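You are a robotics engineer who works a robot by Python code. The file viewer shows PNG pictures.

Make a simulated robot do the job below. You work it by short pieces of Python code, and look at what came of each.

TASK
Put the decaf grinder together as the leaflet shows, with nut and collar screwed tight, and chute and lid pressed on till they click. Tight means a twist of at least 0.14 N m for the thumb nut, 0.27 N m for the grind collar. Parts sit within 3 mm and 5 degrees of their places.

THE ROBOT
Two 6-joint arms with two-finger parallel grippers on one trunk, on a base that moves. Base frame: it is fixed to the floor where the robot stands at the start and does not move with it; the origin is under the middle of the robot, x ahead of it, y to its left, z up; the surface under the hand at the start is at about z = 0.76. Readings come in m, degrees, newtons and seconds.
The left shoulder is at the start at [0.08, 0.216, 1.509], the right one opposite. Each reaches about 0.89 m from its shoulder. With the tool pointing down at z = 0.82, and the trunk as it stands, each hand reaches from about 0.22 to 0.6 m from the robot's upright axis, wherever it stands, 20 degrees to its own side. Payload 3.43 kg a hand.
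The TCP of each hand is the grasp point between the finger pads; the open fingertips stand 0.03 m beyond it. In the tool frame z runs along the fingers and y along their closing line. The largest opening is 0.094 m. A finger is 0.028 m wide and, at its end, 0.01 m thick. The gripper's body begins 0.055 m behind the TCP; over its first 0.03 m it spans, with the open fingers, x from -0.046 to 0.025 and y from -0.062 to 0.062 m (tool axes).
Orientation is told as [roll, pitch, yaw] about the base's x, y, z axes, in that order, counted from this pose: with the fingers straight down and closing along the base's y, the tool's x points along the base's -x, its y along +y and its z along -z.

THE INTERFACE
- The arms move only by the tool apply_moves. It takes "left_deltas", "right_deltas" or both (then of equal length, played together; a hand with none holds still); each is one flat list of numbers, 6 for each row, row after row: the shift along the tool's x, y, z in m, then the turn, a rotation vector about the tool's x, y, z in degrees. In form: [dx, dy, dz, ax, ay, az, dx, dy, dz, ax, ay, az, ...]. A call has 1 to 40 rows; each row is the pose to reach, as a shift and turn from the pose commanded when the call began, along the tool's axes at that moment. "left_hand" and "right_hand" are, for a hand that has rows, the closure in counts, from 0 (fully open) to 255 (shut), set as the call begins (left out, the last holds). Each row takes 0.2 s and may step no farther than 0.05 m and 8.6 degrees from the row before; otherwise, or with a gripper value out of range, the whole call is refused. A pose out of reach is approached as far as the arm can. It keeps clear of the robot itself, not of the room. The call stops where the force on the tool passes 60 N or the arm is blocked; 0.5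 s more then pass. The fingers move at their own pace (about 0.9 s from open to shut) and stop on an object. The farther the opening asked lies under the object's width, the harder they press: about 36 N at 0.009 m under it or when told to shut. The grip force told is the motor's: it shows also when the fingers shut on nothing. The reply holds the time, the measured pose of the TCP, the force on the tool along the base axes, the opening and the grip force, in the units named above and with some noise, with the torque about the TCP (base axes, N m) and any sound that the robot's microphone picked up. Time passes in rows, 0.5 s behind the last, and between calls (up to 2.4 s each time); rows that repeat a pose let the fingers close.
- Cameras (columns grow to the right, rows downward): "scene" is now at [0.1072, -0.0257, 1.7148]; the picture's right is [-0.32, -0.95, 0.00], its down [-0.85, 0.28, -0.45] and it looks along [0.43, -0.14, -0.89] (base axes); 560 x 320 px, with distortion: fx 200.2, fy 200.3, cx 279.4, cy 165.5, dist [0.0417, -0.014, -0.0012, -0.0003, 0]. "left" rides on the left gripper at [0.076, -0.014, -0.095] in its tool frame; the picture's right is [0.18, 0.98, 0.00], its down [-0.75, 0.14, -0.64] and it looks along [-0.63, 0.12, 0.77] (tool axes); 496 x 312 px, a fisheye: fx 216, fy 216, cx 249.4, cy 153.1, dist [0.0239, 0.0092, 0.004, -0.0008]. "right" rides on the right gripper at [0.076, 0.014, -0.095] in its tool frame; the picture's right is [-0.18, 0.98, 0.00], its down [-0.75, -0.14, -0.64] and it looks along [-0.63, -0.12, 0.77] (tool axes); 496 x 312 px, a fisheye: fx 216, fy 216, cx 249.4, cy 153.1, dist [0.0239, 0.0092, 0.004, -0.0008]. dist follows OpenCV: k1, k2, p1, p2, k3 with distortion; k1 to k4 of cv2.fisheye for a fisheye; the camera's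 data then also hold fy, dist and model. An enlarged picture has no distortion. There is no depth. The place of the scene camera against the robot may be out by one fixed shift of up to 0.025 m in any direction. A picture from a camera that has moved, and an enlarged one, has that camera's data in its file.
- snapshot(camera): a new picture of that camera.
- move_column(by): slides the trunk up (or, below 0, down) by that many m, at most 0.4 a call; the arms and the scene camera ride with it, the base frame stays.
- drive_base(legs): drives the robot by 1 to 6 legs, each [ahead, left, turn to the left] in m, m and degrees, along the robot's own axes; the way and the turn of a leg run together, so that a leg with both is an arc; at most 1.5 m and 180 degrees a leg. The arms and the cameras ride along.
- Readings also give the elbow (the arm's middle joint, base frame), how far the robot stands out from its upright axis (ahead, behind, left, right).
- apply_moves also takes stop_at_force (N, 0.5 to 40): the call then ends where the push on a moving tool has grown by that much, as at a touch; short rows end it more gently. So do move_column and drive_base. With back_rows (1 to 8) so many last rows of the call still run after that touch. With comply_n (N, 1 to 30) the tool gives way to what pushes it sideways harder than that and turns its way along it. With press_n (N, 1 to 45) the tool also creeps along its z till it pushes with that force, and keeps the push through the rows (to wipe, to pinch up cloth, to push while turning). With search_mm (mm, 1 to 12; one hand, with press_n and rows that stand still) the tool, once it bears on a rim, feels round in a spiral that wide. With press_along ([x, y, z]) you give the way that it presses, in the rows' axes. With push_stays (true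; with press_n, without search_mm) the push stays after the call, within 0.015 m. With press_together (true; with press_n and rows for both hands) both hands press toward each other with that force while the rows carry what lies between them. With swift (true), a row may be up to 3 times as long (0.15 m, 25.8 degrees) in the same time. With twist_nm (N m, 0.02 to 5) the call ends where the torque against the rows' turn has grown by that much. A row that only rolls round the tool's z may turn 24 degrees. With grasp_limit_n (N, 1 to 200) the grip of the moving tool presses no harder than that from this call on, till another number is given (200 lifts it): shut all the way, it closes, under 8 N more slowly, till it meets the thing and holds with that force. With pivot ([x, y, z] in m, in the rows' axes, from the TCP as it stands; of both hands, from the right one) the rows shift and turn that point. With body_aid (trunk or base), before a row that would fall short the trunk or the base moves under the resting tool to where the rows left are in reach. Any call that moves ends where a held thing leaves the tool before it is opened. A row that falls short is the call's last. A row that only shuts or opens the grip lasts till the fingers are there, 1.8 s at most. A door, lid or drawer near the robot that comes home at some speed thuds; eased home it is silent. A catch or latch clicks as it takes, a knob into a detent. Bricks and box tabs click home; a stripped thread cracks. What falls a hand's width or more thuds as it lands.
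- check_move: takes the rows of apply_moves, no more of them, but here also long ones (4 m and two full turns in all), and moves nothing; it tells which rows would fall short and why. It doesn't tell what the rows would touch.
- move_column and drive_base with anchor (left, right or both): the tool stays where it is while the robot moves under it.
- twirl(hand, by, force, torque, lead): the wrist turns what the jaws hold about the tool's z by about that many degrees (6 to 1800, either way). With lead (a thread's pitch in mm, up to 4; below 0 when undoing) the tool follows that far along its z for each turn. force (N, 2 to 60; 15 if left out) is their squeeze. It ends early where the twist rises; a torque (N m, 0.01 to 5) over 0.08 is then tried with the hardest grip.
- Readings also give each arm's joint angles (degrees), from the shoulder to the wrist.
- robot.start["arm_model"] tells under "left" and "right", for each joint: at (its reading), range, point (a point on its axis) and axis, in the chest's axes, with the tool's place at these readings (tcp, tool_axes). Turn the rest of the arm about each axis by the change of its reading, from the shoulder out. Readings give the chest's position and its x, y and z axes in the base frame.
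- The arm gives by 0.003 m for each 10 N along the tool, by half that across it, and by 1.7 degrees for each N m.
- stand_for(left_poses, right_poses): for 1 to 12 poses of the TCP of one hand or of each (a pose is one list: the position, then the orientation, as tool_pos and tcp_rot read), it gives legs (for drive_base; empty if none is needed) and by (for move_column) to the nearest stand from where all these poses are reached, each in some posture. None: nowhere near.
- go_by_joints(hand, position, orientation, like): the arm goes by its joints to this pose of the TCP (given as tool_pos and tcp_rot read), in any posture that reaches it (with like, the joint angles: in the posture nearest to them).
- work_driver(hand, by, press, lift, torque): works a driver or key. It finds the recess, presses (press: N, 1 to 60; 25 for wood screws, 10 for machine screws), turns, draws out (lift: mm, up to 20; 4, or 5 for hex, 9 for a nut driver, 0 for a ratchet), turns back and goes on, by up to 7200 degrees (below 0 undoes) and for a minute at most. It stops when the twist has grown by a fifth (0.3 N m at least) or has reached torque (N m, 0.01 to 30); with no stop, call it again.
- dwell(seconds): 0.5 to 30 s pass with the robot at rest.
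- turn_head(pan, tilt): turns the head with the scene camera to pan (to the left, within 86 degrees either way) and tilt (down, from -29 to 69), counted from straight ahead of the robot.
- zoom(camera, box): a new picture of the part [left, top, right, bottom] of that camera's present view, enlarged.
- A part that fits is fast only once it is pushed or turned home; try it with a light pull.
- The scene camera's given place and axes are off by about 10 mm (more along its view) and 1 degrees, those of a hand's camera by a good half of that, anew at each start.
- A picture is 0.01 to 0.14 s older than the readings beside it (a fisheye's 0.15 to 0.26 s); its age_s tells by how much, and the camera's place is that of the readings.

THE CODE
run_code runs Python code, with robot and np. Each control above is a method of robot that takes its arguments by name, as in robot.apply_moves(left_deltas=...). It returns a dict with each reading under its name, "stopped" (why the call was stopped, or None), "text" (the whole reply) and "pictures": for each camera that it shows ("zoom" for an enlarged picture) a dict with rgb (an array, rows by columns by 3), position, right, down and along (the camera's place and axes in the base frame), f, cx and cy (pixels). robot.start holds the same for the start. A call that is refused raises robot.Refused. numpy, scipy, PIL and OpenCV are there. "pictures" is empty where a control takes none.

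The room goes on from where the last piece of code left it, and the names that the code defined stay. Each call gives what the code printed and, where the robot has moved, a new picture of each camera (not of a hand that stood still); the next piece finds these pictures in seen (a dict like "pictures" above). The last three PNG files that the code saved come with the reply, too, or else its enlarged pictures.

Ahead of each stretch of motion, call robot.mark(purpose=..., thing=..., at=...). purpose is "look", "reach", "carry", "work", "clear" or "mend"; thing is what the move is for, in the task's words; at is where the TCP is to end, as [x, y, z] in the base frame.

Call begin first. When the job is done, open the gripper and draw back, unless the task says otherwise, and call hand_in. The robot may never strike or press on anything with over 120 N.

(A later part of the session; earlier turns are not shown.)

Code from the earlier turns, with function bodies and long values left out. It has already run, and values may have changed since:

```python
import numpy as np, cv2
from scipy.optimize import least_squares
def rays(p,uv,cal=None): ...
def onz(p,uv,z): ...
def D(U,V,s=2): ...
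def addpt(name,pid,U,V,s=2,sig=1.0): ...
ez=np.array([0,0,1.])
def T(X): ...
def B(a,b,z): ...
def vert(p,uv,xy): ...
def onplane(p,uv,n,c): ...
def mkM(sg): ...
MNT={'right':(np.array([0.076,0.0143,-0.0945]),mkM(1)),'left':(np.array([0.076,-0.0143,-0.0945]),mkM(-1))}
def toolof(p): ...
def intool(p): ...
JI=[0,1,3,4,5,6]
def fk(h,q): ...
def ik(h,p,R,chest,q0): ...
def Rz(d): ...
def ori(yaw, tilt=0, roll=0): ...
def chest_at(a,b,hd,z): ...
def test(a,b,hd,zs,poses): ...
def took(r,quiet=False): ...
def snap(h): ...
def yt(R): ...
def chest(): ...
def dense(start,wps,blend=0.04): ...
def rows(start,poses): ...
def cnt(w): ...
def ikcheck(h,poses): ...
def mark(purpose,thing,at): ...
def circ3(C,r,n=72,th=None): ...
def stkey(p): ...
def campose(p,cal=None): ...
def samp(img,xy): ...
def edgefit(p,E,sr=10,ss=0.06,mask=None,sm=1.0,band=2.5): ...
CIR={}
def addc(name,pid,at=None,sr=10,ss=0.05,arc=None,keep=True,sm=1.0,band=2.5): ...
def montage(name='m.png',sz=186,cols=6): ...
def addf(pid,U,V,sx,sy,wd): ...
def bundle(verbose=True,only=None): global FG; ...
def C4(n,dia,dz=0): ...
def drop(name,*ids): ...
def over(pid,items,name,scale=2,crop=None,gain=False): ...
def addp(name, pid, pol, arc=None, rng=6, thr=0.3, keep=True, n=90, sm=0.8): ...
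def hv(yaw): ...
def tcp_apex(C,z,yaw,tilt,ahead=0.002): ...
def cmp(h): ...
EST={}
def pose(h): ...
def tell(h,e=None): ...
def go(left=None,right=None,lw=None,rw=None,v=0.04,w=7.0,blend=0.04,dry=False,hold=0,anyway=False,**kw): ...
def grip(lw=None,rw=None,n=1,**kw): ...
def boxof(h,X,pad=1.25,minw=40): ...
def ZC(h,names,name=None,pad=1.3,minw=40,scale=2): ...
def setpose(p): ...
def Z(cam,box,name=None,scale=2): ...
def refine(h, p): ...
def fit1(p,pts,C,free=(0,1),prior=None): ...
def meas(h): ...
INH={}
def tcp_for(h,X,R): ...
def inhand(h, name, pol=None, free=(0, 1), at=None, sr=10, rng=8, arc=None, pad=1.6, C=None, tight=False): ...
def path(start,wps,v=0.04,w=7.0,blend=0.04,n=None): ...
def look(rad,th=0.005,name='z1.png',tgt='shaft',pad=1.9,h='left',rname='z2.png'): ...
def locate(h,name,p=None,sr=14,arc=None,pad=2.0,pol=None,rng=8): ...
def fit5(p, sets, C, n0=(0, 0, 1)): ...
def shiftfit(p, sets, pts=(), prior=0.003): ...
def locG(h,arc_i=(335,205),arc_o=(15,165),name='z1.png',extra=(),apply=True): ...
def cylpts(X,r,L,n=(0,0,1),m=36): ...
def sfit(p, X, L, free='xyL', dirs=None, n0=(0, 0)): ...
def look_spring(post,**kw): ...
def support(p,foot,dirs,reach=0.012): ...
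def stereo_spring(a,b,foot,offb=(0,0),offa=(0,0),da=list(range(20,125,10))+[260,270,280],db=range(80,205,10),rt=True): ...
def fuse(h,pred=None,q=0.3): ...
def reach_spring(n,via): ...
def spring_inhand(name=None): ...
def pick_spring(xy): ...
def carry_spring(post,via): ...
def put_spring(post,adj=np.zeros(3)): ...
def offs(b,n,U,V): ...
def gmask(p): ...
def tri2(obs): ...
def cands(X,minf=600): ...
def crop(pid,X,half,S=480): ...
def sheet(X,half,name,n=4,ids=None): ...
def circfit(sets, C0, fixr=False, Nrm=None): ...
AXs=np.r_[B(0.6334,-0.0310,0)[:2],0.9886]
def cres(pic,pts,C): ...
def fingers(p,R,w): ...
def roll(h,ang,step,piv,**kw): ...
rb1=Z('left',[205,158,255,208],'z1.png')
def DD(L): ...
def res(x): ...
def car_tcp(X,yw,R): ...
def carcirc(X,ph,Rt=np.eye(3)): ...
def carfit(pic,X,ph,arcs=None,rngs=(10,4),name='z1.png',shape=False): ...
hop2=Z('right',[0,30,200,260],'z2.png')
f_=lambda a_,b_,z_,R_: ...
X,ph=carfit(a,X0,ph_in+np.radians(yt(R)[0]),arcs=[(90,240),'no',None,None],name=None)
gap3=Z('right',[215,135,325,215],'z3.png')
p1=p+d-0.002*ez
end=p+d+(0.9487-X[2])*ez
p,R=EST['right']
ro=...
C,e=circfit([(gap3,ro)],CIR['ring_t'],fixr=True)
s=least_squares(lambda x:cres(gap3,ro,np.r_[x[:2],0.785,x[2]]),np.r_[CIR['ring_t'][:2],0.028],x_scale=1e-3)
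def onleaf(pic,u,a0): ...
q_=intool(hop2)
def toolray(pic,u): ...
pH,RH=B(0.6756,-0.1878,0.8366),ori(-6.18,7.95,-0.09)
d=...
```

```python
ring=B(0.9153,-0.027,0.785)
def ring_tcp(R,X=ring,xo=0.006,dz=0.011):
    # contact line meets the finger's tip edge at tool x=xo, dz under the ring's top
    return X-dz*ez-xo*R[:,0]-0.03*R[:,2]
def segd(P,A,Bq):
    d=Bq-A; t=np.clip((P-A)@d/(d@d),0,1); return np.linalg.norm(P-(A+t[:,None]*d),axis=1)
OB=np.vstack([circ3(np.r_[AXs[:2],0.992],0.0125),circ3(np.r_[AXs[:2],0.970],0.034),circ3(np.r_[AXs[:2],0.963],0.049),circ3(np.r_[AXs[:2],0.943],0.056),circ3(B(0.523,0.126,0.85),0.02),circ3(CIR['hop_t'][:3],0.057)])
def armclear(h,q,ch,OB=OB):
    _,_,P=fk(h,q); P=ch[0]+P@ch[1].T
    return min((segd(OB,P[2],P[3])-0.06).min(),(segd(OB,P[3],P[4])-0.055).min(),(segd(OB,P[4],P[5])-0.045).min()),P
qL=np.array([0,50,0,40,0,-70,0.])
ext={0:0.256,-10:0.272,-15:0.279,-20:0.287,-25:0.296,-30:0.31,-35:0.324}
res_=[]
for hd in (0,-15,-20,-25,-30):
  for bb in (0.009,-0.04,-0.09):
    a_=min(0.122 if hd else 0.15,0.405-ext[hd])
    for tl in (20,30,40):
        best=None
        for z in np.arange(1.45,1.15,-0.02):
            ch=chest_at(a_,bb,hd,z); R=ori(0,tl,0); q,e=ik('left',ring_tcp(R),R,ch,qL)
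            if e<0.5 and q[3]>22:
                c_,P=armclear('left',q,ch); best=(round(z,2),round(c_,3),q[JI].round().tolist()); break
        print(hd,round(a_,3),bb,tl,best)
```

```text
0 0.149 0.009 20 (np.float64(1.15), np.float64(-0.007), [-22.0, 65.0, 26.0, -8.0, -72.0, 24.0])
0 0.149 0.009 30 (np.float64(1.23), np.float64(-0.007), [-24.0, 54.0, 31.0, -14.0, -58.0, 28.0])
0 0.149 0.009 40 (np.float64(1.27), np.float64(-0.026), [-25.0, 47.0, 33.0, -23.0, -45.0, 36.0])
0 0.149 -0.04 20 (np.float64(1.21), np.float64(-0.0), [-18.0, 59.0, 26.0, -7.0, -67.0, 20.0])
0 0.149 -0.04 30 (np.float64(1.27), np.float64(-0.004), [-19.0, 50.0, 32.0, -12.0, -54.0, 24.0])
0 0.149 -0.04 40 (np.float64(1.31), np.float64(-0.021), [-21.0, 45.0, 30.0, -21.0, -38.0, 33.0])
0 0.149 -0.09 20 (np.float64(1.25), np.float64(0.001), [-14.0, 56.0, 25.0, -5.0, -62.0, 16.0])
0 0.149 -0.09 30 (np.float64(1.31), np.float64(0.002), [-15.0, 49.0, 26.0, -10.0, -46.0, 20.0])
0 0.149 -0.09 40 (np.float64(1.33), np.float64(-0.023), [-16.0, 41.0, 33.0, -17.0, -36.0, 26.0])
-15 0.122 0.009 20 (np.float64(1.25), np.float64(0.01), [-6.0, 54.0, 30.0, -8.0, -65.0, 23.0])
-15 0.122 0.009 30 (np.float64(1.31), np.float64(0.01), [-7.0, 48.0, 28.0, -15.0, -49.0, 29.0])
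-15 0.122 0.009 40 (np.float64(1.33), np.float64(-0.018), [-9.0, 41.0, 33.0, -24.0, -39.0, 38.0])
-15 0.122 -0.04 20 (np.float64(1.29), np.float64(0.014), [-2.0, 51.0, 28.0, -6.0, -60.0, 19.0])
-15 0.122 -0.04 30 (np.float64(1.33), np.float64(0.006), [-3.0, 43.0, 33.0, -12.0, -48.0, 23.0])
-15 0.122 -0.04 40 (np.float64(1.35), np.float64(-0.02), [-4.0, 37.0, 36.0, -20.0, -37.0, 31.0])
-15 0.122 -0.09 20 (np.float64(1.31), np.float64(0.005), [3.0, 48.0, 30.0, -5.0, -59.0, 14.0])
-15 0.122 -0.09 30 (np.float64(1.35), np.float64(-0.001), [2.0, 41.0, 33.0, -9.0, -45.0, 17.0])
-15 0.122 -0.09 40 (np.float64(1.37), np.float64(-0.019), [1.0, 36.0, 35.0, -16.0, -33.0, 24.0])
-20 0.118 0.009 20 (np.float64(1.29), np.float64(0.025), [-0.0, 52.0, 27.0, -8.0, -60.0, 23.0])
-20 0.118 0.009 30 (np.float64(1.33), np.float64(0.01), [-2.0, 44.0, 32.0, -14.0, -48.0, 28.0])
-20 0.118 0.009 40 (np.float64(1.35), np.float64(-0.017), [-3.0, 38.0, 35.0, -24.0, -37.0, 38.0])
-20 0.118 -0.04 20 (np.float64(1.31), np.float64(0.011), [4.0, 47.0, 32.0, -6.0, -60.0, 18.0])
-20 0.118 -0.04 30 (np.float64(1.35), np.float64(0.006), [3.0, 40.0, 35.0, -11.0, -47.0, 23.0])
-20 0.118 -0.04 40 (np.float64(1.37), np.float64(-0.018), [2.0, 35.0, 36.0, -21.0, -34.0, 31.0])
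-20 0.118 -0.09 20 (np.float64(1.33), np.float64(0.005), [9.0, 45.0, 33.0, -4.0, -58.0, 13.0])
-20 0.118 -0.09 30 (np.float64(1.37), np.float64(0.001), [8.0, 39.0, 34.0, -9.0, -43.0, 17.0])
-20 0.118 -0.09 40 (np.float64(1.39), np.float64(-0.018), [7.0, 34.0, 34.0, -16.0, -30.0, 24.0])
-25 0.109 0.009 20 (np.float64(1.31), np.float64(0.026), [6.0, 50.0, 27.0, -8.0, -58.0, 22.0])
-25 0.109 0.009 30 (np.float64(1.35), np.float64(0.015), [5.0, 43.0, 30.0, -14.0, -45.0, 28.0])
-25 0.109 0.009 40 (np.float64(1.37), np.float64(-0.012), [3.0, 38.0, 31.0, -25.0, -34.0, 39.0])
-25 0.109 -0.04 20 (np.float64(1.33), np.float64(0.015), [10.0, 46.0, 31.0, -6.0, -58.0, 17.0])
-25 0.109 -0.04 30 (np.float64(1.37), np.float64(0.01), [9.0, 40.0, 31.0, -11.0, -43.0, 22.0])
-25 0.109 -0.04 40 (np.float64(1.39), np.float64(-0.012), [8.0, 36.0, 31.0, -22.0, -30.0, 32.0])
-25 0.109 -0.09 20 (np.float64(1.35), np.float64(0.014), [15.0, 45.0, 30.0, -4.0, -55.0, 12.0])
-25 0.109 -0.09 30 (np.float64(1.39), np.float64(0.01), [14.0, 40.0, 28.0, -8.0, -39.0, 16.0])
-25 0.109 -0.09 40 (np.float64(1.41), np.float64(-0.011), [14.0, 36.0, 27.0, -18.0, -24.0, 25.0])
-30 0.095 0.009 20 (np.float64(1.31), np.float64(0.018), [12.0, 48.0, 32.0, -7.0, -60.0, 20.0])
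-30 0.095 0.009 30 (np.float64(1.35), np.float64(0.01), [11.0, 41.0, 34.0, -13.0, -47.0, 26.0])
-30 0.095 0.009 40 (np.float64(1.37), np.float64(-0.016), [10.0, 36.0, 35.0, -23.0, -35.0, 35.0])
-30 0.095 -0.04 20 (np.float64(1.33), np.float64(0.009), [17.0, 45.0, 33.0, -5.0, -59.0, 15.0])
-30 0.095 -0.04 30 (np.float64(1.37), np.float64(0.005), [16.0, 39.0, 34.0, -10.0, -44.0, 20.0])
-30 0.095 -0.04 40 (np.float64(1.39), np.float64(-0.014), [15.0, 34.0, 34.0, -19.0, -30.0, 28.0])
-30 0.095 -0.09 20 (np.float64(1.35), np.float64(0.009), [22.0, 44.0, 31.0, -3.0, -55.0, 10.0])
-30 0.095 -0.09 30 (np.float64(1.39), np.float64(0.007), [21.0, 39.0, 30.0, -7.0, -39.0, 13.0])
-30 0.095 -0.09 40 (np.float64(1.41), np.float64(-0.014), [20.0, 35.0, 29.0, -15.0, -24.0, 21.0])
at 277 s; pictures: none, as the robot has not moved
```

```python
zz_=np.linspace(0.76,1.045,30)
OB2=np.vstack([OB]+[np.array([B(0.798+0.47*(z-0.76),b_,z) for z in zz_]) for b_ in (0.03,0.05,0.08,0.12)]+[np.array([B(0.777+0.47*(z-0.76),-0.0877,z) for z in zz_])])
ext.update({-40:0.334,-45:0.342})
out=[]
for hd in (-20,-25,-30,-35,-45):
  for bb in (0.009,0.05,0.09,0.13):
    a_=min(0.122,0.405-ext[hd])
    for tl in (10,15,20,25,30):
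        R=ori(0,tl,0); q=qL.copy()
        for z in np.arange(1.42,1.15,-0.01):
            ch=chest_at(a_,bb,hd,z)
            sh=ch[0]+ch[1]@[0.0797,0.2156,0]; wr=ring_tcp(R)-0.205*R[:,2]
            if np.linalg.norm(sh-wr)>0.685: continue
            q,e=ik('left',ring_tcp(R),R,ch,qL)
            if e<0.5 and q[3]>20:
                c_,P=armclear('left',q,ch); c2_,_=armclear('left',q,ch,OB2); out.append((round(c_,3),round(c2_,3),hd,round(a_,3),bb,tl,round(z,2),q[JI].round().tolist(),round(P[3][2],3),round(P[4][2],3))); break
for o in sorted(out,key=lambda t:-t[0])[:30]: print([float(x) if not isinstance(x,list) else x for x in o])
```

```text
[0.038, 0.03, -30.0, 0.095, 0.05, 20.0, 1.3, [9.0, 54.0, 20.0, -9.0, -56.0, 25.0], 1.118, 1.055]
[0.034, 0.034, -30.0, 0.095, 0.009, 25.0, 1.35, [12.0, 49.0, 20.0, -11.0, -46.0, 24.0], 1.138, 1.067]
[0.034, 0.03, -45.0, 0.063, 0.009, 20.0, 1.35, [32.0, 49.0, 20.0, -6.0, -50.0, 16.0], 1.143, 1.073]
[0.033, 0.03, -25.0, 0.109, 0.09, 20.0, 1.25, [-1.0, 58.0, 22.0, -10.0, -62.0, 29.0], 1.09, 1.035]
[0.032, 0.03, -30.0, 0.095, 0.13, 20.0, 1.22, [2.0, 61.0, 20.0, -10.0, -64.0, 31.0], 1.08, 1.028]
[0.032, 0.03, -45.0, 0.063, 0.05, 20.0, 1.33, [28.0, 50.0, 22.0, -7.0, -53.0, 20.0], 1.128, 1.062]
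[0.031, 0.031, -25.0, 0.109, 0.009, 25.0, 1.34, [5.0, 48.0, 23.0, -11.0, -48.0, 25.0], 1.125, 1.058]
[0.031, 0.03, -35.0, 0.081, 0.009, 20.0, 1.33, [19.0, 50.0, 22.0, -7.0, -53.0, 19.0], 1.128, 1.062]
[0.031, 0.031, -45.0, 0.063, 0.09, 25.0, 1.33, [24.0, 49.0, 23.0, -12.0, -50.0, 27.0], 1.121, 1.055]
[0.03, 0.03, -25.0, 0.109, 0.13, 20.0, 1.2, [-4.0, 63.0, 20.0, -11.0, -66.0, 32.0], 1.071, 1.022]
[0.03, 0.03, -35.0, 0.081, 0.05, 25.0, 1.33, [14.0, 49.0, 24.0, -11.0, -50.0, 26.0], 1.12, 1.054]
[0.03, 0.03, -35.0, 0.081, 0.13, 25.0, 1.27, [7.0, 56.0, 20.0, -14.0, -55.0, 33.0], 1.1, 1.04]
[0.03, 0.022, -45.0, 0.063, 0.05, 15.0, 1.3, [29.0, 54.0, 22.0, -5.0, -61.0, 18.0], 1.117, 1.056]
[0.03, 0.022, -45.0, 0.063, 0.09, 15.0, 1.27, [25.0, 56.0, 24.0, -6.0, -65.0, 22.0], 1.097, 1.042]
[0.029, 0.022, -25.0, 0.109, 0.05, 15.0, 1.25, [3.0, 58.0, 23.0, -6.0, -67.0, 24.0], 1.09, 1.037]
[0.029, 0.022, -35.0, 0.081, 0.009, 15.0, 1.3, [19.0, 54.0, 21.0, -5.0, -61.0, 17.0], 1.118, 1.056]
[0.029, 0.029, -45.0, 0.063, 0.009, 25.0, 1.37, [31.0, 46.0, 22.0, -8.0, -44.0, 18.0], 1.143, 1.071]
[0.029, 0.029, -45.0, 0.063, 0.09, 20.0, 1.3, [24.0, 51.0, 26.0, -8.0, -59.0, 24.0], 1.101, 1.043]
[0.029, 0.029, -45.0, 0.063, 0.13, 20.0, 1.27, [21.0, 55.0, 25.0, -9.0, -62.0, 27.0], 1.091, 1.036]
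[0.028, 0.028, -25.0, 0.109, 0.09, 25.0, 1.28, [-2.0, 54.0, 23.0, -13.0, -55.0, 32.0], 1.096, 1.038]
[0.028, 0.028, -30.0, 0.095, 0.09, 20.0, 1.26, [5.0, 56.0, 25.0, -9.0, -62.0, 28.0], 1.086, 1.033]
[0.028, 0.022, -35.0, 0.081, 0.05, 15.0, 1.27, [16.0, 56.0, 24.0, -5.0, -65.0, 21.0], 1.097, 1.042]
[0.028, 0.028, -45.0, 0.063, 0.13, 25.0, 1.3, [20.0, 51.0, 25.0, -13.0, -54.0, 30.0], 1.103, 1.042]
[0.027, 0.022, -20.0, 0.118, 0.009, 15.0, 1.26, [0.0, 57.0, 24.0, -5.0, -66.0, 21.0], 1.093, 1.039]
[0.027, 0.027, -20.0, 0.118, 0.09, 20.0, 1.22, [-7.0, 61.0, 22.0, -10.0, -65.0, 30.0], 1.075, 1.025]
[0.027, 0.027, -25.0, 0.109, 0.05, 25.0, 1.31, [2.0, 50.0, 26.0, -12.0, -53.0, 29.0], 1.104, 1.043]
[0.027, 0.027, -30.0, 0.095, 0.009, 20.0, 1.32, [12.0, 49.0, 26.0, -7.0, -56.0, 21.0], 1.113, 1.051]
[0.027, 0.022, -30.0, 0.095, 0.05, 15.0, 1.26, [9.0, 56.0, 24.0, -6.0, -67.0, 22.0], 1.09, 1.037]
[0.027, 0.027, -30.0, 0.095, 0.05, 25.0, 1.32, [8.0, 49.0, 26.0, -12.0, -52.0, 28.0], 1.109, 1.047]
[0.027, 0.027, -35.0, 0.081, 0.05, 20.0, 1.3, [15.0, 51.0, 27.0, -8.0, -59.0, 23.0], 1.101, 1.043]
at 277 s; pictures: none, as the robot has not moved
```

```python
SB=(0.095,0.03,-30); ZT=1.315; TL=22
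chN=chest_at(SB[0],SB[1],SB[2],ZT); R=ori(0,TL,0)
gR=ring_tcp(R); print('grasp',T(gR))
def camcorners(p,R,h='left'):
    sy=-1 if h=='left' else 1
    return np.array([p+R@[x,sy*0.014+y,z] for x,z in((0.06,-0.105),(0.088,-0.085),(0.108,-0.105),(0.08,-0.13)) for y in(-0.02,0.02)])
wps=[(B(0.83,-0.028,1.0),R),(B(0.885,-0.028,0.93),R,0.04),(gR+0.045*ez,R),(gR,R)]
q=qL.copy()
for p_,R_ in path(wps[0],wps[1:],v=0.03):
    q,e=ik('left',p_,R_,chN,q); c_,P=armclear('left',q,chN,OB2); cm=min(np.linalg.norm(OB2-c,axis=1).min() for c in camcorners(p_,R_))
    print(T(p_),round(e,1),q[JI].round(),'arm',round(c_,3),'cam',round(cm,3),'elbow',T(P[3]))
def tst(nm,h,p_,R_,z,q0=None):
    ch=chest_at(SB[0],SB[1],SB[2],z); q,e=ik(h,p_,R_,ch,np.array([0,30,0,70,0,-100,0.]) if q0 is None else q0); print(nm,z,round(e,1),q[JI].round(),'elbow',T(ch[0]+ch[1]@fk(h,q)[2][3]))
tst('pre high','left',B(0.83,-0.028,1.134),R,1.449)
tst('collar hover','right',B(0.495,-0.555,1.06),ori(-30),1.449); tst('collar pick','right',B(0.495,-0.555,0.84),ori(-30),ZT)
for z in (1.40,1.45,1.5):
    tst('ring place hi','left',B(0.625,-0.025,1.04),ori(-35,TL),z); tst('collar hi','right',B(0.633,-0.031,1.09),ori(0),z); tst('collar lo','right',B(0.633,-0.031,1.01),ori(0),z)
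    tst('gasket','right',B(0.556,-0.159,0.795),ori(0),z); tst('hopper','right',B(0.60,-0.315,0.90),ori(0),z); tst('hop hi','right',B(0.58,-0.04,1.15),ori(0),z); tst('guard hi','right',B(0.633,-0.031,1.19),ori(0),z)
```

```text
grasp [ 0.9096 -0.027   0.8041]
[ 0.8383 -0.028   0.9894] 0.0 [   7.   36.   86.   -8. -101.   20.] arm 0.047 cam 0.076 elbow [0.4949 0.0835 1.0428]
[ 0.8567 -0.028   0.966 ] 0.0 [  8.  37.  80.  -8. -96.  20.] arm 0.042 cam 0.07 elbow [0.501  0.0845 1.0476]
[ 0.8741 -0.028   0.9417] 0.0 [  9.  38.  72.  -8. -90.  20.] arm 0.038 cam 0.064 elbow [0.5084 0.0847 1.054 ]
[ 0.8879 -0.0278  0.9153] 0.0 [  9.  40.  65.  -8. -84.  20.] arm 0.034 cam 0.066 elbow [0.5152 0.0845 1.0604]
[ 0.898  -0.0275  0.8872] 0.0 [ 10.  41.  57.  -8. -78.  21.] arm 0.03 cam 0.068 elbow [0.5218 0.0839 1.067 ]
[ 0.9051 -0.0272  0.8583] 0.0 [ 10.  43.  49.  -8. -71.  21.] arm 0.028 cam 0.051 elbow [0.5292 0.0825 1.0754]
[ 0.9089 -0.027   0.8287] 0.0 [ 10.  45.  39.  -8. -64.  22.] arm 0.026 cam 0.039 elbow [0.5387 0.0798 1.087 ]
[ 0.9096 -0.027   0.8108] 0.0 [ 10.  48.  31.  -9. -59.  23.] arm 0.026 cam 0.033 elbow [0.5465 0.0771 1.0978]
[ 0.9096 -0.027   0.8048] 0.0 [ 10.  49.  28.  -9. -56.  24.] arm 0.027 cam 0.032 elbow [0.5501 0.0758 1.103 ]
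[ 0.9096 -0.027   0.8041] 0.0 [ 10.  49.  28.  -9. -56.  24.] arm 0.027 cam 0.032 elbow [0.5506 0.0756 1.1037]
pre high 1.449 0.0 [   7.   35.   89.   -9. -104.   19.] elbow [0.4928 0.0828 1.1753]
collar hover 1.449 0.0 [   9.   39.   71.   -0. -110.   -9.] elbow [ 0.2543 -0.3584  1.1898]
collar pick 1.315 0.0 [  9.  37.  59.  -0. -96.  -9.] elbow [ 0.2474 -0.3527  1.0473]
ring place hi 1.4 0.0 [   1.    5.  127.    3. -111.   -5.] elbow [0.3344 0.1429 1.043 ]
collar hi 1.4 2.9 [ -46.   49.   66.    0. -115.   16.] elbow [ 0.3425 -0.1144  1.1905]
collar lo 1.4 0.0 [ -46.   45.   59.    0. -105.   16.] elbow [ 0.3286 -0.1184  1.1712]
gasket 1.4 0.0 [-34.  27.  53.   0. -80.   4.] elbow [ 0.2508 -0.182   1.0926]
hopper 1.4 0.0 [-18.  35.  58.   0. -93. -12.] elbow [ 0.2881 -0.2471  1.1238]
hop hi 1.4 62.0 [ -47.   38.   93.    0. -115.   17.] elbow [ 0.2981 -0.1243  1.1376]
guard hi 1.4 48.9 [ -46.   58.   64.    0. -115.   16.] elbow [ 0.3695 -0.1067  1.2374]
ring place hi 1.45 0.0 [   1.    1.  122.    2. -101.   -6.] elbow [0.3103 0.156  1.0886]
collar hi 1.45 0.0 [ -46.   46.   63.    0. -109.   16.] elbow [ 0.3328 -0.1172  1.2268]
collar lo 1.45 0.0 [-46.  44.  52.   0. -96.  16.] elbow [ 0.3257 -0.1192  1.2176]
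gasket 1.45 0.0 [-34.  33.  32.   0. -65.   4.] elbow [ 0.2836 -0.1795  1.1661]
hopper 1.45 0.0 [-18.  37.  46.   0. -83. -12.] elbow [ 0.2967 -0.2489  1.1816]
hop hi 1.45 38.9 [ -47.   37.   88.    0. -115.   17.] elbow [ 0.293  -0.1258  1.1826]
guard hi 1.45 27.2 [ -46.   52.   67.    0. -115.   16.] elbow [ 0.354  -0.1111  1.2585]
ring place hi 1.5 0.0 [  1.  -2. 116.   2. -92.  -6.] elbow [0.2935 0.1651 1.1368]
collar hi 1.5 0.0 [ -46.   45.   57.    0. -101.   16.] elbow [ 0.3267 -0.1189  1.2689]
collar lo 1.5 0.0 [-46.  46.  40.   0. -86.  16.] elbow [ 0.3311 -0.1177  1.2745]
gasket 1.5 18.7 [-34.  38.  12.   0. -47.   4.] elbow [ 0.3096 -0.1775  1.2392]
hopper 1.5 0.0 [-18.  45.  20.   0. -65. -12.] elbow [ 0.3334 -0.2569  1.2716]
hop hi 1.5 13.7 [ -47.   36.   82.    0. -115.   17.] elbow [ 0.2903 -0.1266  1.23  ]
guard hi 1.5 2.9 [ -46.   49.   66.    0. -115.   16.] elbow [ 0.3425 -0.1144  1.2905]
at 277 s; pictures: none, as the robot has not moved
```

```python
cp,cR=chest(); C0=T(cp); print(C0)
def before(a_,b_,z_): 
    v=Rz(30)@np.array([a_-SB[0],b_-SB[1],0]); return B(C0[0]+v[0],C0[1]+v[1],z_)
pR,RR_=EST['right']
mark('reach','ring burr',B(0.83,-0.028,1.134))
r=go(left=[(before(0.83,-0.028,1.134),ori(30,TL,0))],right=[(pR+0.05*ez,RR_,0.012),(B(0.68,-0.13,1.05),ori(0,5,0),0.05),(before(0.495,-0.555,1.06),ori(0,0,0))],lw=0.066,rw=0.078)
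w=Rz(15)@np.array([SB[0]-C0[0],SB[1]-C0[1],0]); print(w)
sc3=Z('scene',[230,140,275,185],'z1.png')
```

```text
[0.124  0.0097 1.4498]
t 280.6 stopped None | left joints allow a turn about the tool's z of: [190.0, -150.0] ; right joints allow a turn about the tool's z of: [180.0, -160.0]
left T [0.7887 0.3257 1.1344] ytr [29.91 21.92 -0.03] dev [-2.1 -3.1  1.1] F [0.5 0.1 0.4] M [-0.01 -0.01 -0.04] w 0.0667 g 0.0 q [   7   35   89   -8 -104   20]
right T [ 0.762  -0.2972  1.0596] ytr [-0.1   0.09 -0.01] dev [-2.1 -0.6 -1.1] F [0.5 0.  0.1] M [-0.01  0.02  0.02] w 0.0776 g 0.1 q [  10   38   72    0 -110   -9]
[-0.0332  0.0121  0.    ]
at 281 s; pictures: scene, right, left, z1.png
```

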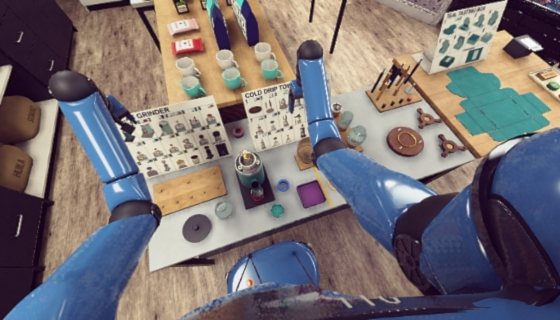

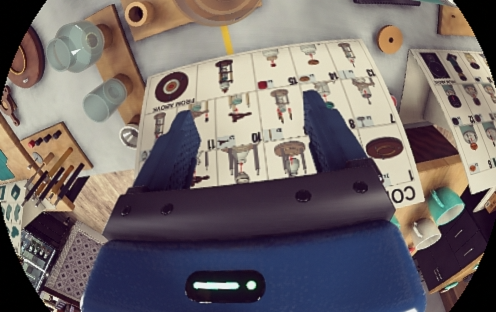

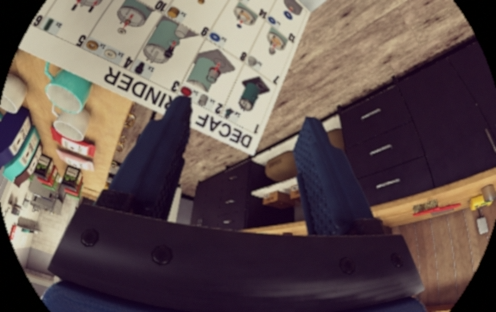

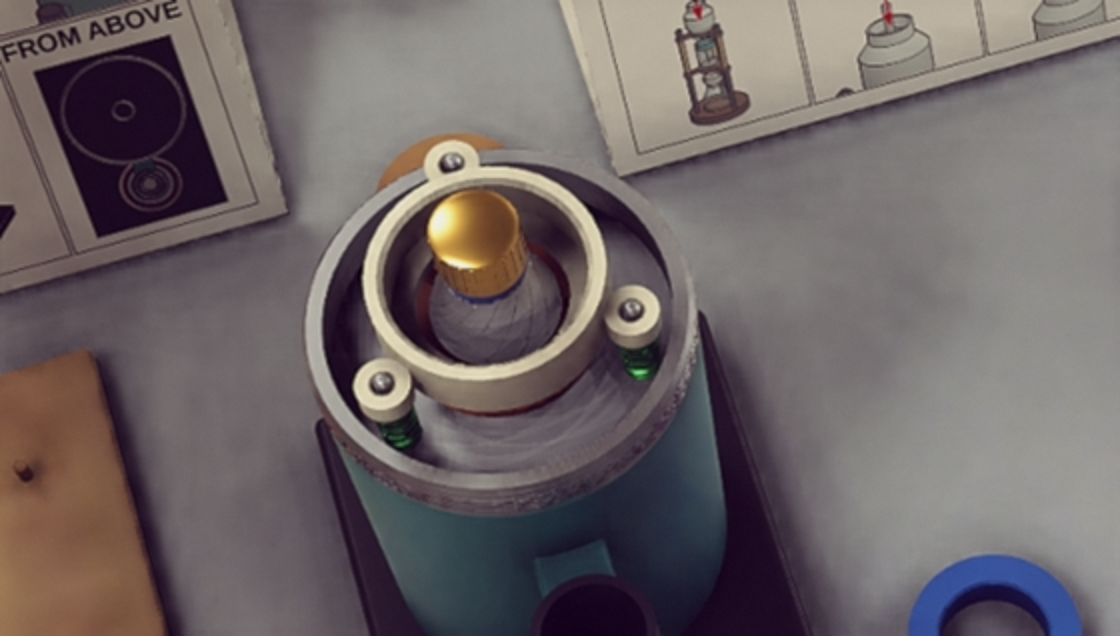

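```python
scC=Z('scene',[320,145,395,200],'z1.png'); scL=Z('scene',[170,195,240,250],'z2.png'); scG=Z('scene',[265,165,330,215]); scR=Z('scene',[210,110,270,150])
mark('reach','ring burr',B(0.83,-0.028,1.134))
r=took(robot.drive_base(legs=[[round(float(w[0]),4),round(float(w[1]),4),-30]])); print(r['robot x, y, heading'])
for h in('left','right'): fuse(h); tell(h)
cp,cR=chest(); print(T(cp),np.degrees(np.arctan2(cR[1,0],cR[0,0]))+13.2)
gL=ZC('left',['ring_t'],'z3.png',pad=3.5)
```

```text
t 282.6 stopped None | 
[0.1012, 0.0037, -42.5]
left T [ 0.8308 -0.0232  1.134 ] ytr [ 0.35 21.79 -0.06] dev None F [ 0.2 -0.3 -0.4] M [-0.03  0.02  0.03] w 0.0667 g 0.0 q [   7   35   89   -8 -104   20]
right T [ 0.5002 -0.5494  1.0591] ytr [-29.61   0.21   0.11] dev None F [-0.   0.1 -0.1] M [-0.02  0.07  0.  ] w 0.0776 g 0.2 q [  10   38   72    0 -110   -9]
[0.0961 0.0294 1.4507] -29.40899614393363
pic 229 left [203.   0. 308.  65.] f 840.2
at 283 s; pictures: scene, right, left, z1.png, z2.png, z3.png
```

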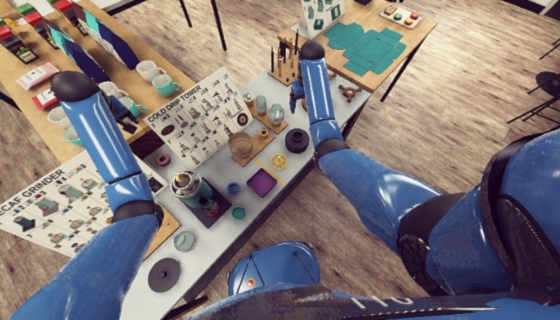

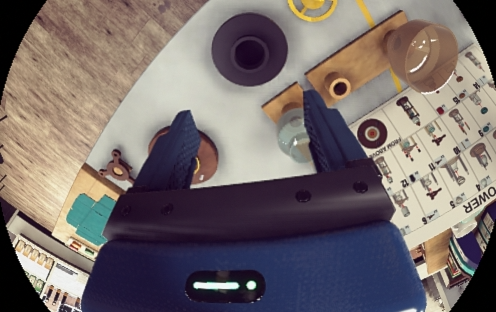

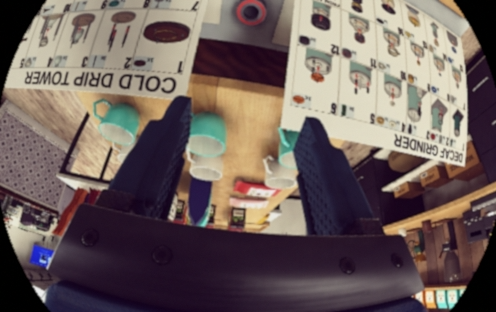

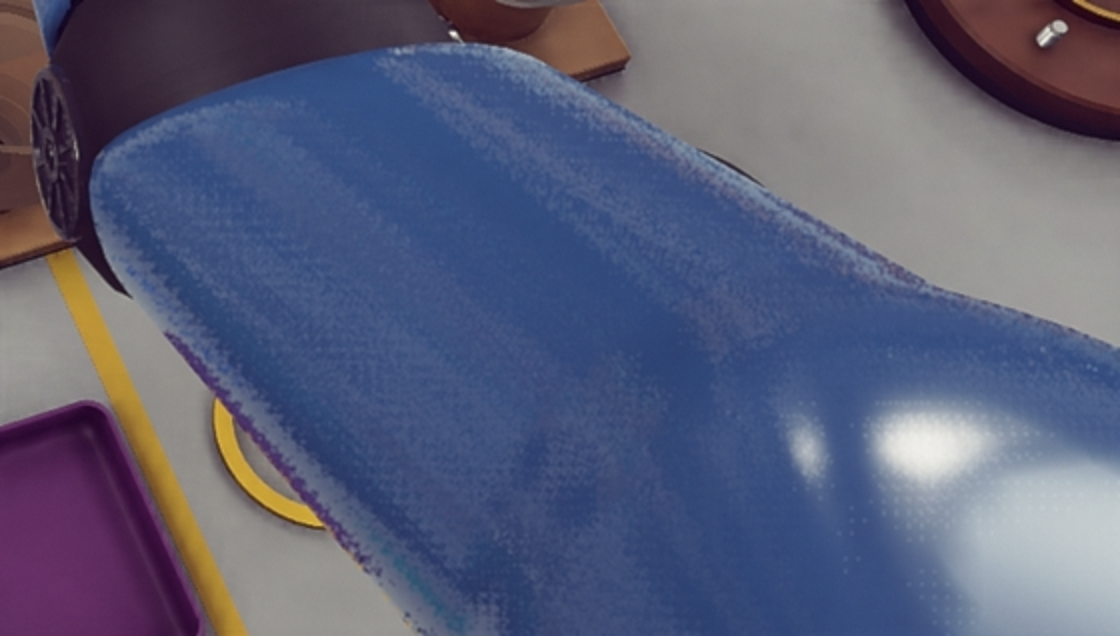

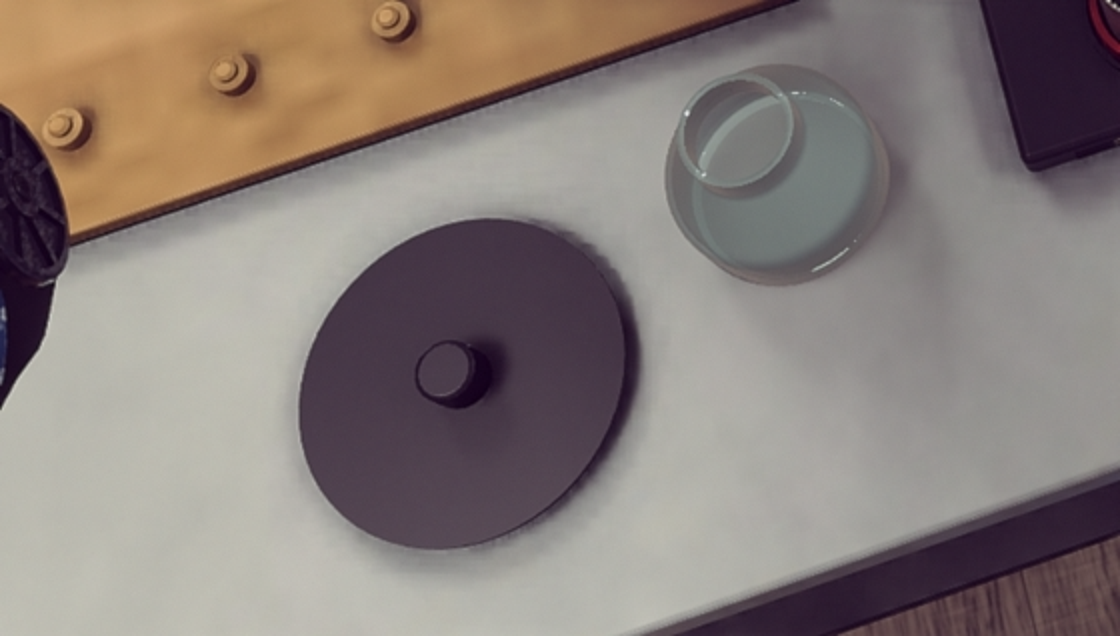

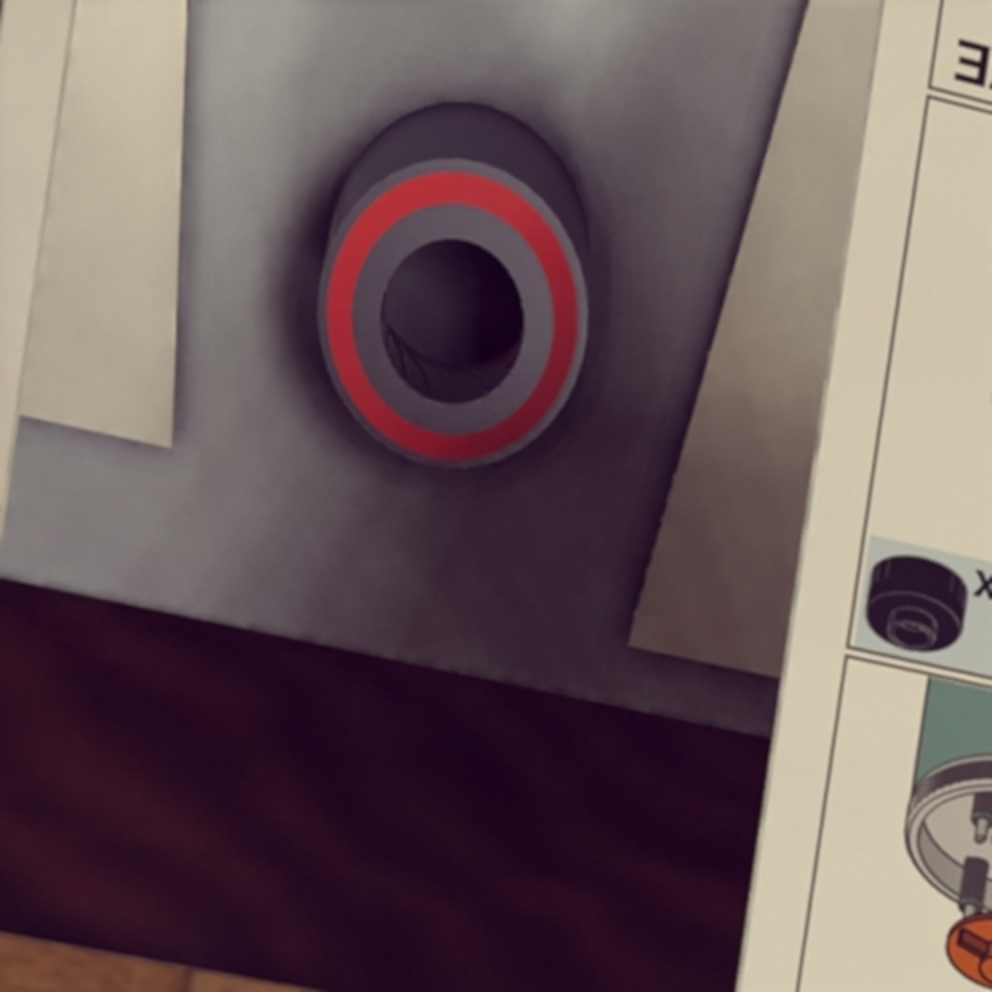

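```python
for nm,u in [('Rflap back',(171,447)),('Rflap',(186,5)),('Lflap back',(628,646)),('Lflap',(803,5))]:
    print(nm,T(np.ravel(onz(gL,DD([u]),0.76))))
CIR['ring_t']=np.r_[ring,0.028]
ro=DD([(320,310),(330,245),(375,185),(450,158),(520,178),(572,240),(587,320),(570,395),(520,450),(455,467),(385,443),(335,380)])
C,e=circfit([(gL,ro)],CIR['ring_t'],fixr=True); print('ring free z',T(C[:3]),e)
s=least_squares(lambda x:cres(gL,ro,np.r_[x[:2],0.785,x[2]]),np.r_[CIR['ring_t'][:2],0.028],x_scale=1e-3); print(T(np.r_[s.x[:2],0.785]),s.x[2])
sg=ZC('scene',['rim_o'],pad=1.5); over(sg['id'],[circ3(CIR['rim_o'],CIR['rim_o'][3]),circ3(np.r_[AXs[:2],0.9915],0.0123)],'z1.png')
over(sc3['id'],[circ3(CIR['rim_o'],CIR['rim_o'][3]),circ3(np.r_[AXs[:2],0.9915],0.0123)],'z2.png')
co1=Z('right',[200,2,300,100],'z3.png')
```

```text
Rflap back [ 0.9654 -0.0862  0.76  ]
Rflap [ 0.8836 -0.0869  0.76  ]
Lflap back [0.9882 0.0326 0.76  ]
Lflap [0.8595 0.0301 0.76  ]
ring free z [ 0.914  -0.026   0.7867] 0.4387035404849646
[ 0.9147 -0.026   0.785 ] 0.028114722892471973
pic 230 scene [162. 161. 206. 205.] f 1457.5
at 283 s; pictures: z1.png, z2.png, z3.png
```

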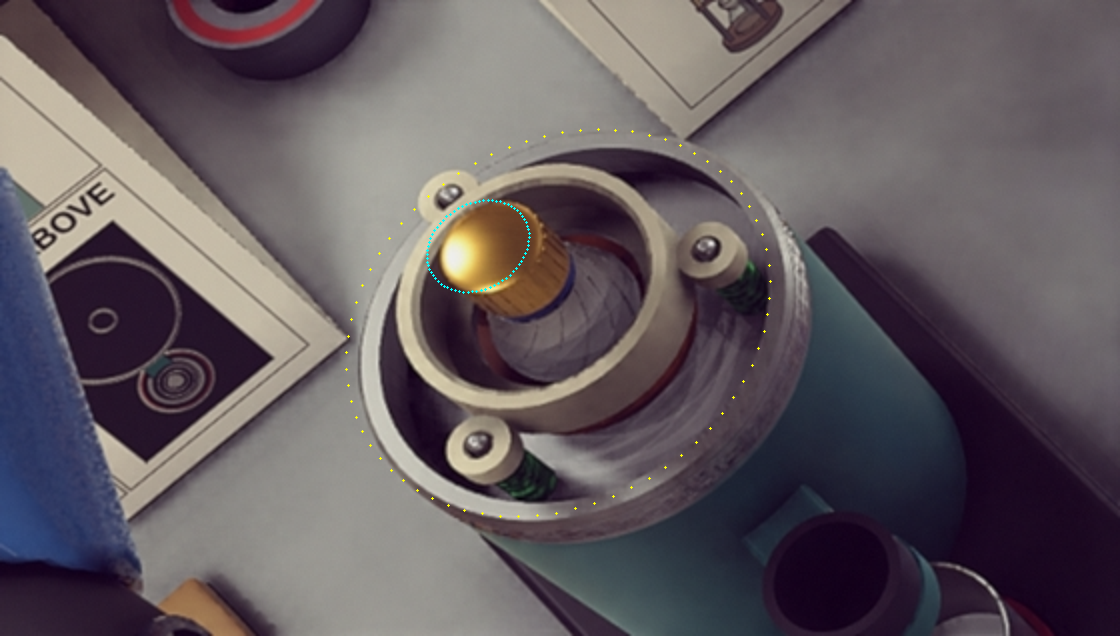

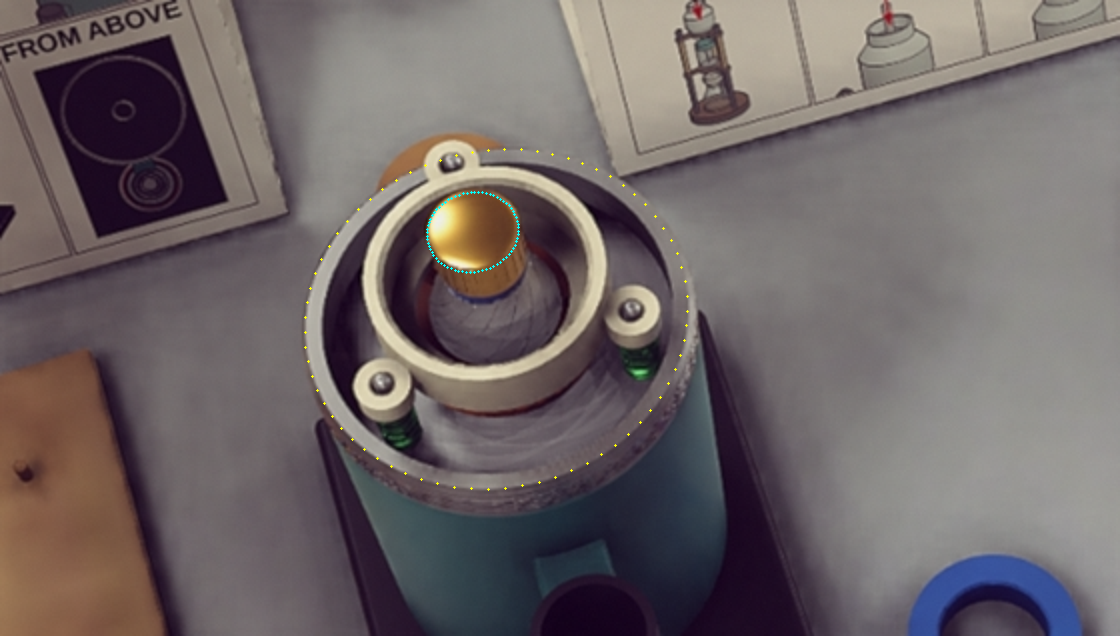

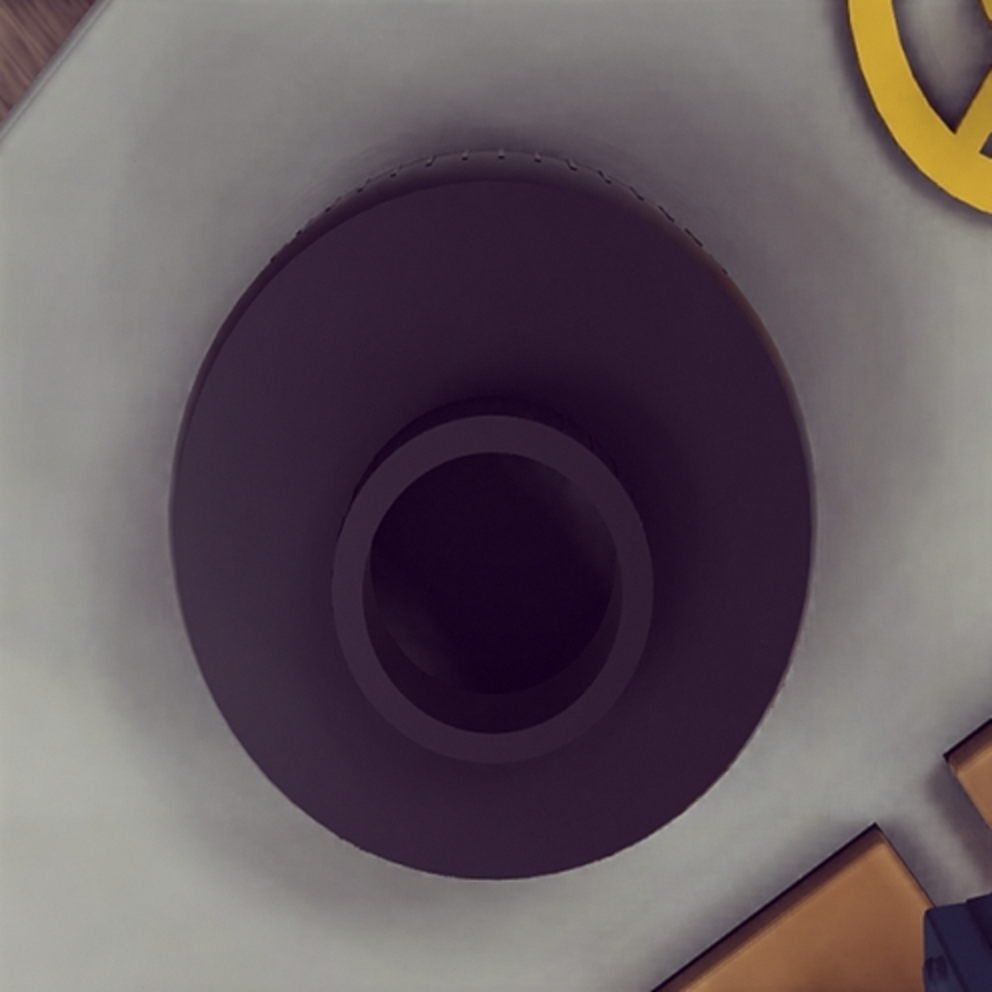

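```python
scC=Z('scene',[262,115,332,175],'z1.png'); gd1=Z('right',[275,0,345,45]); hop3=Z('right',[380,10,470,100],'z2.png')
mark('reach','ring burr',B(0.83,-0.025,1.0))
r=took(robot.move_column(by=-0.134))
for h in('left','right'): fuse(h); tell(h)
print(T(chest()[0]))
co2=Z('right',[165,0,335,165],'z3.png')
```

```text
t 284.8 stopped None | 
left T [ 0.8273 -0.0234  1.0009] ytr [ 0.36 21.77 -0.03] dev None F [ 0.2  0.1 -0.7] M [-0.    0.02 -0.02] w 0.0667 g 0.0 q [   7   35   89   -8 -104   20]
right T [ 0.4981 -0.551   0.9248] ytr [-29.68   0.19   0.  ] dev None F [0.5 0.8 0.3] M [-0.03  0.01  0.04] w 0.0776 g 0.1 q [  10   38   72    0 -110   -9]
[0.0953 0.0299 1.3158]
at 285 s; pictures: scene, right, left, z1.png, z2.png, z3.png
```

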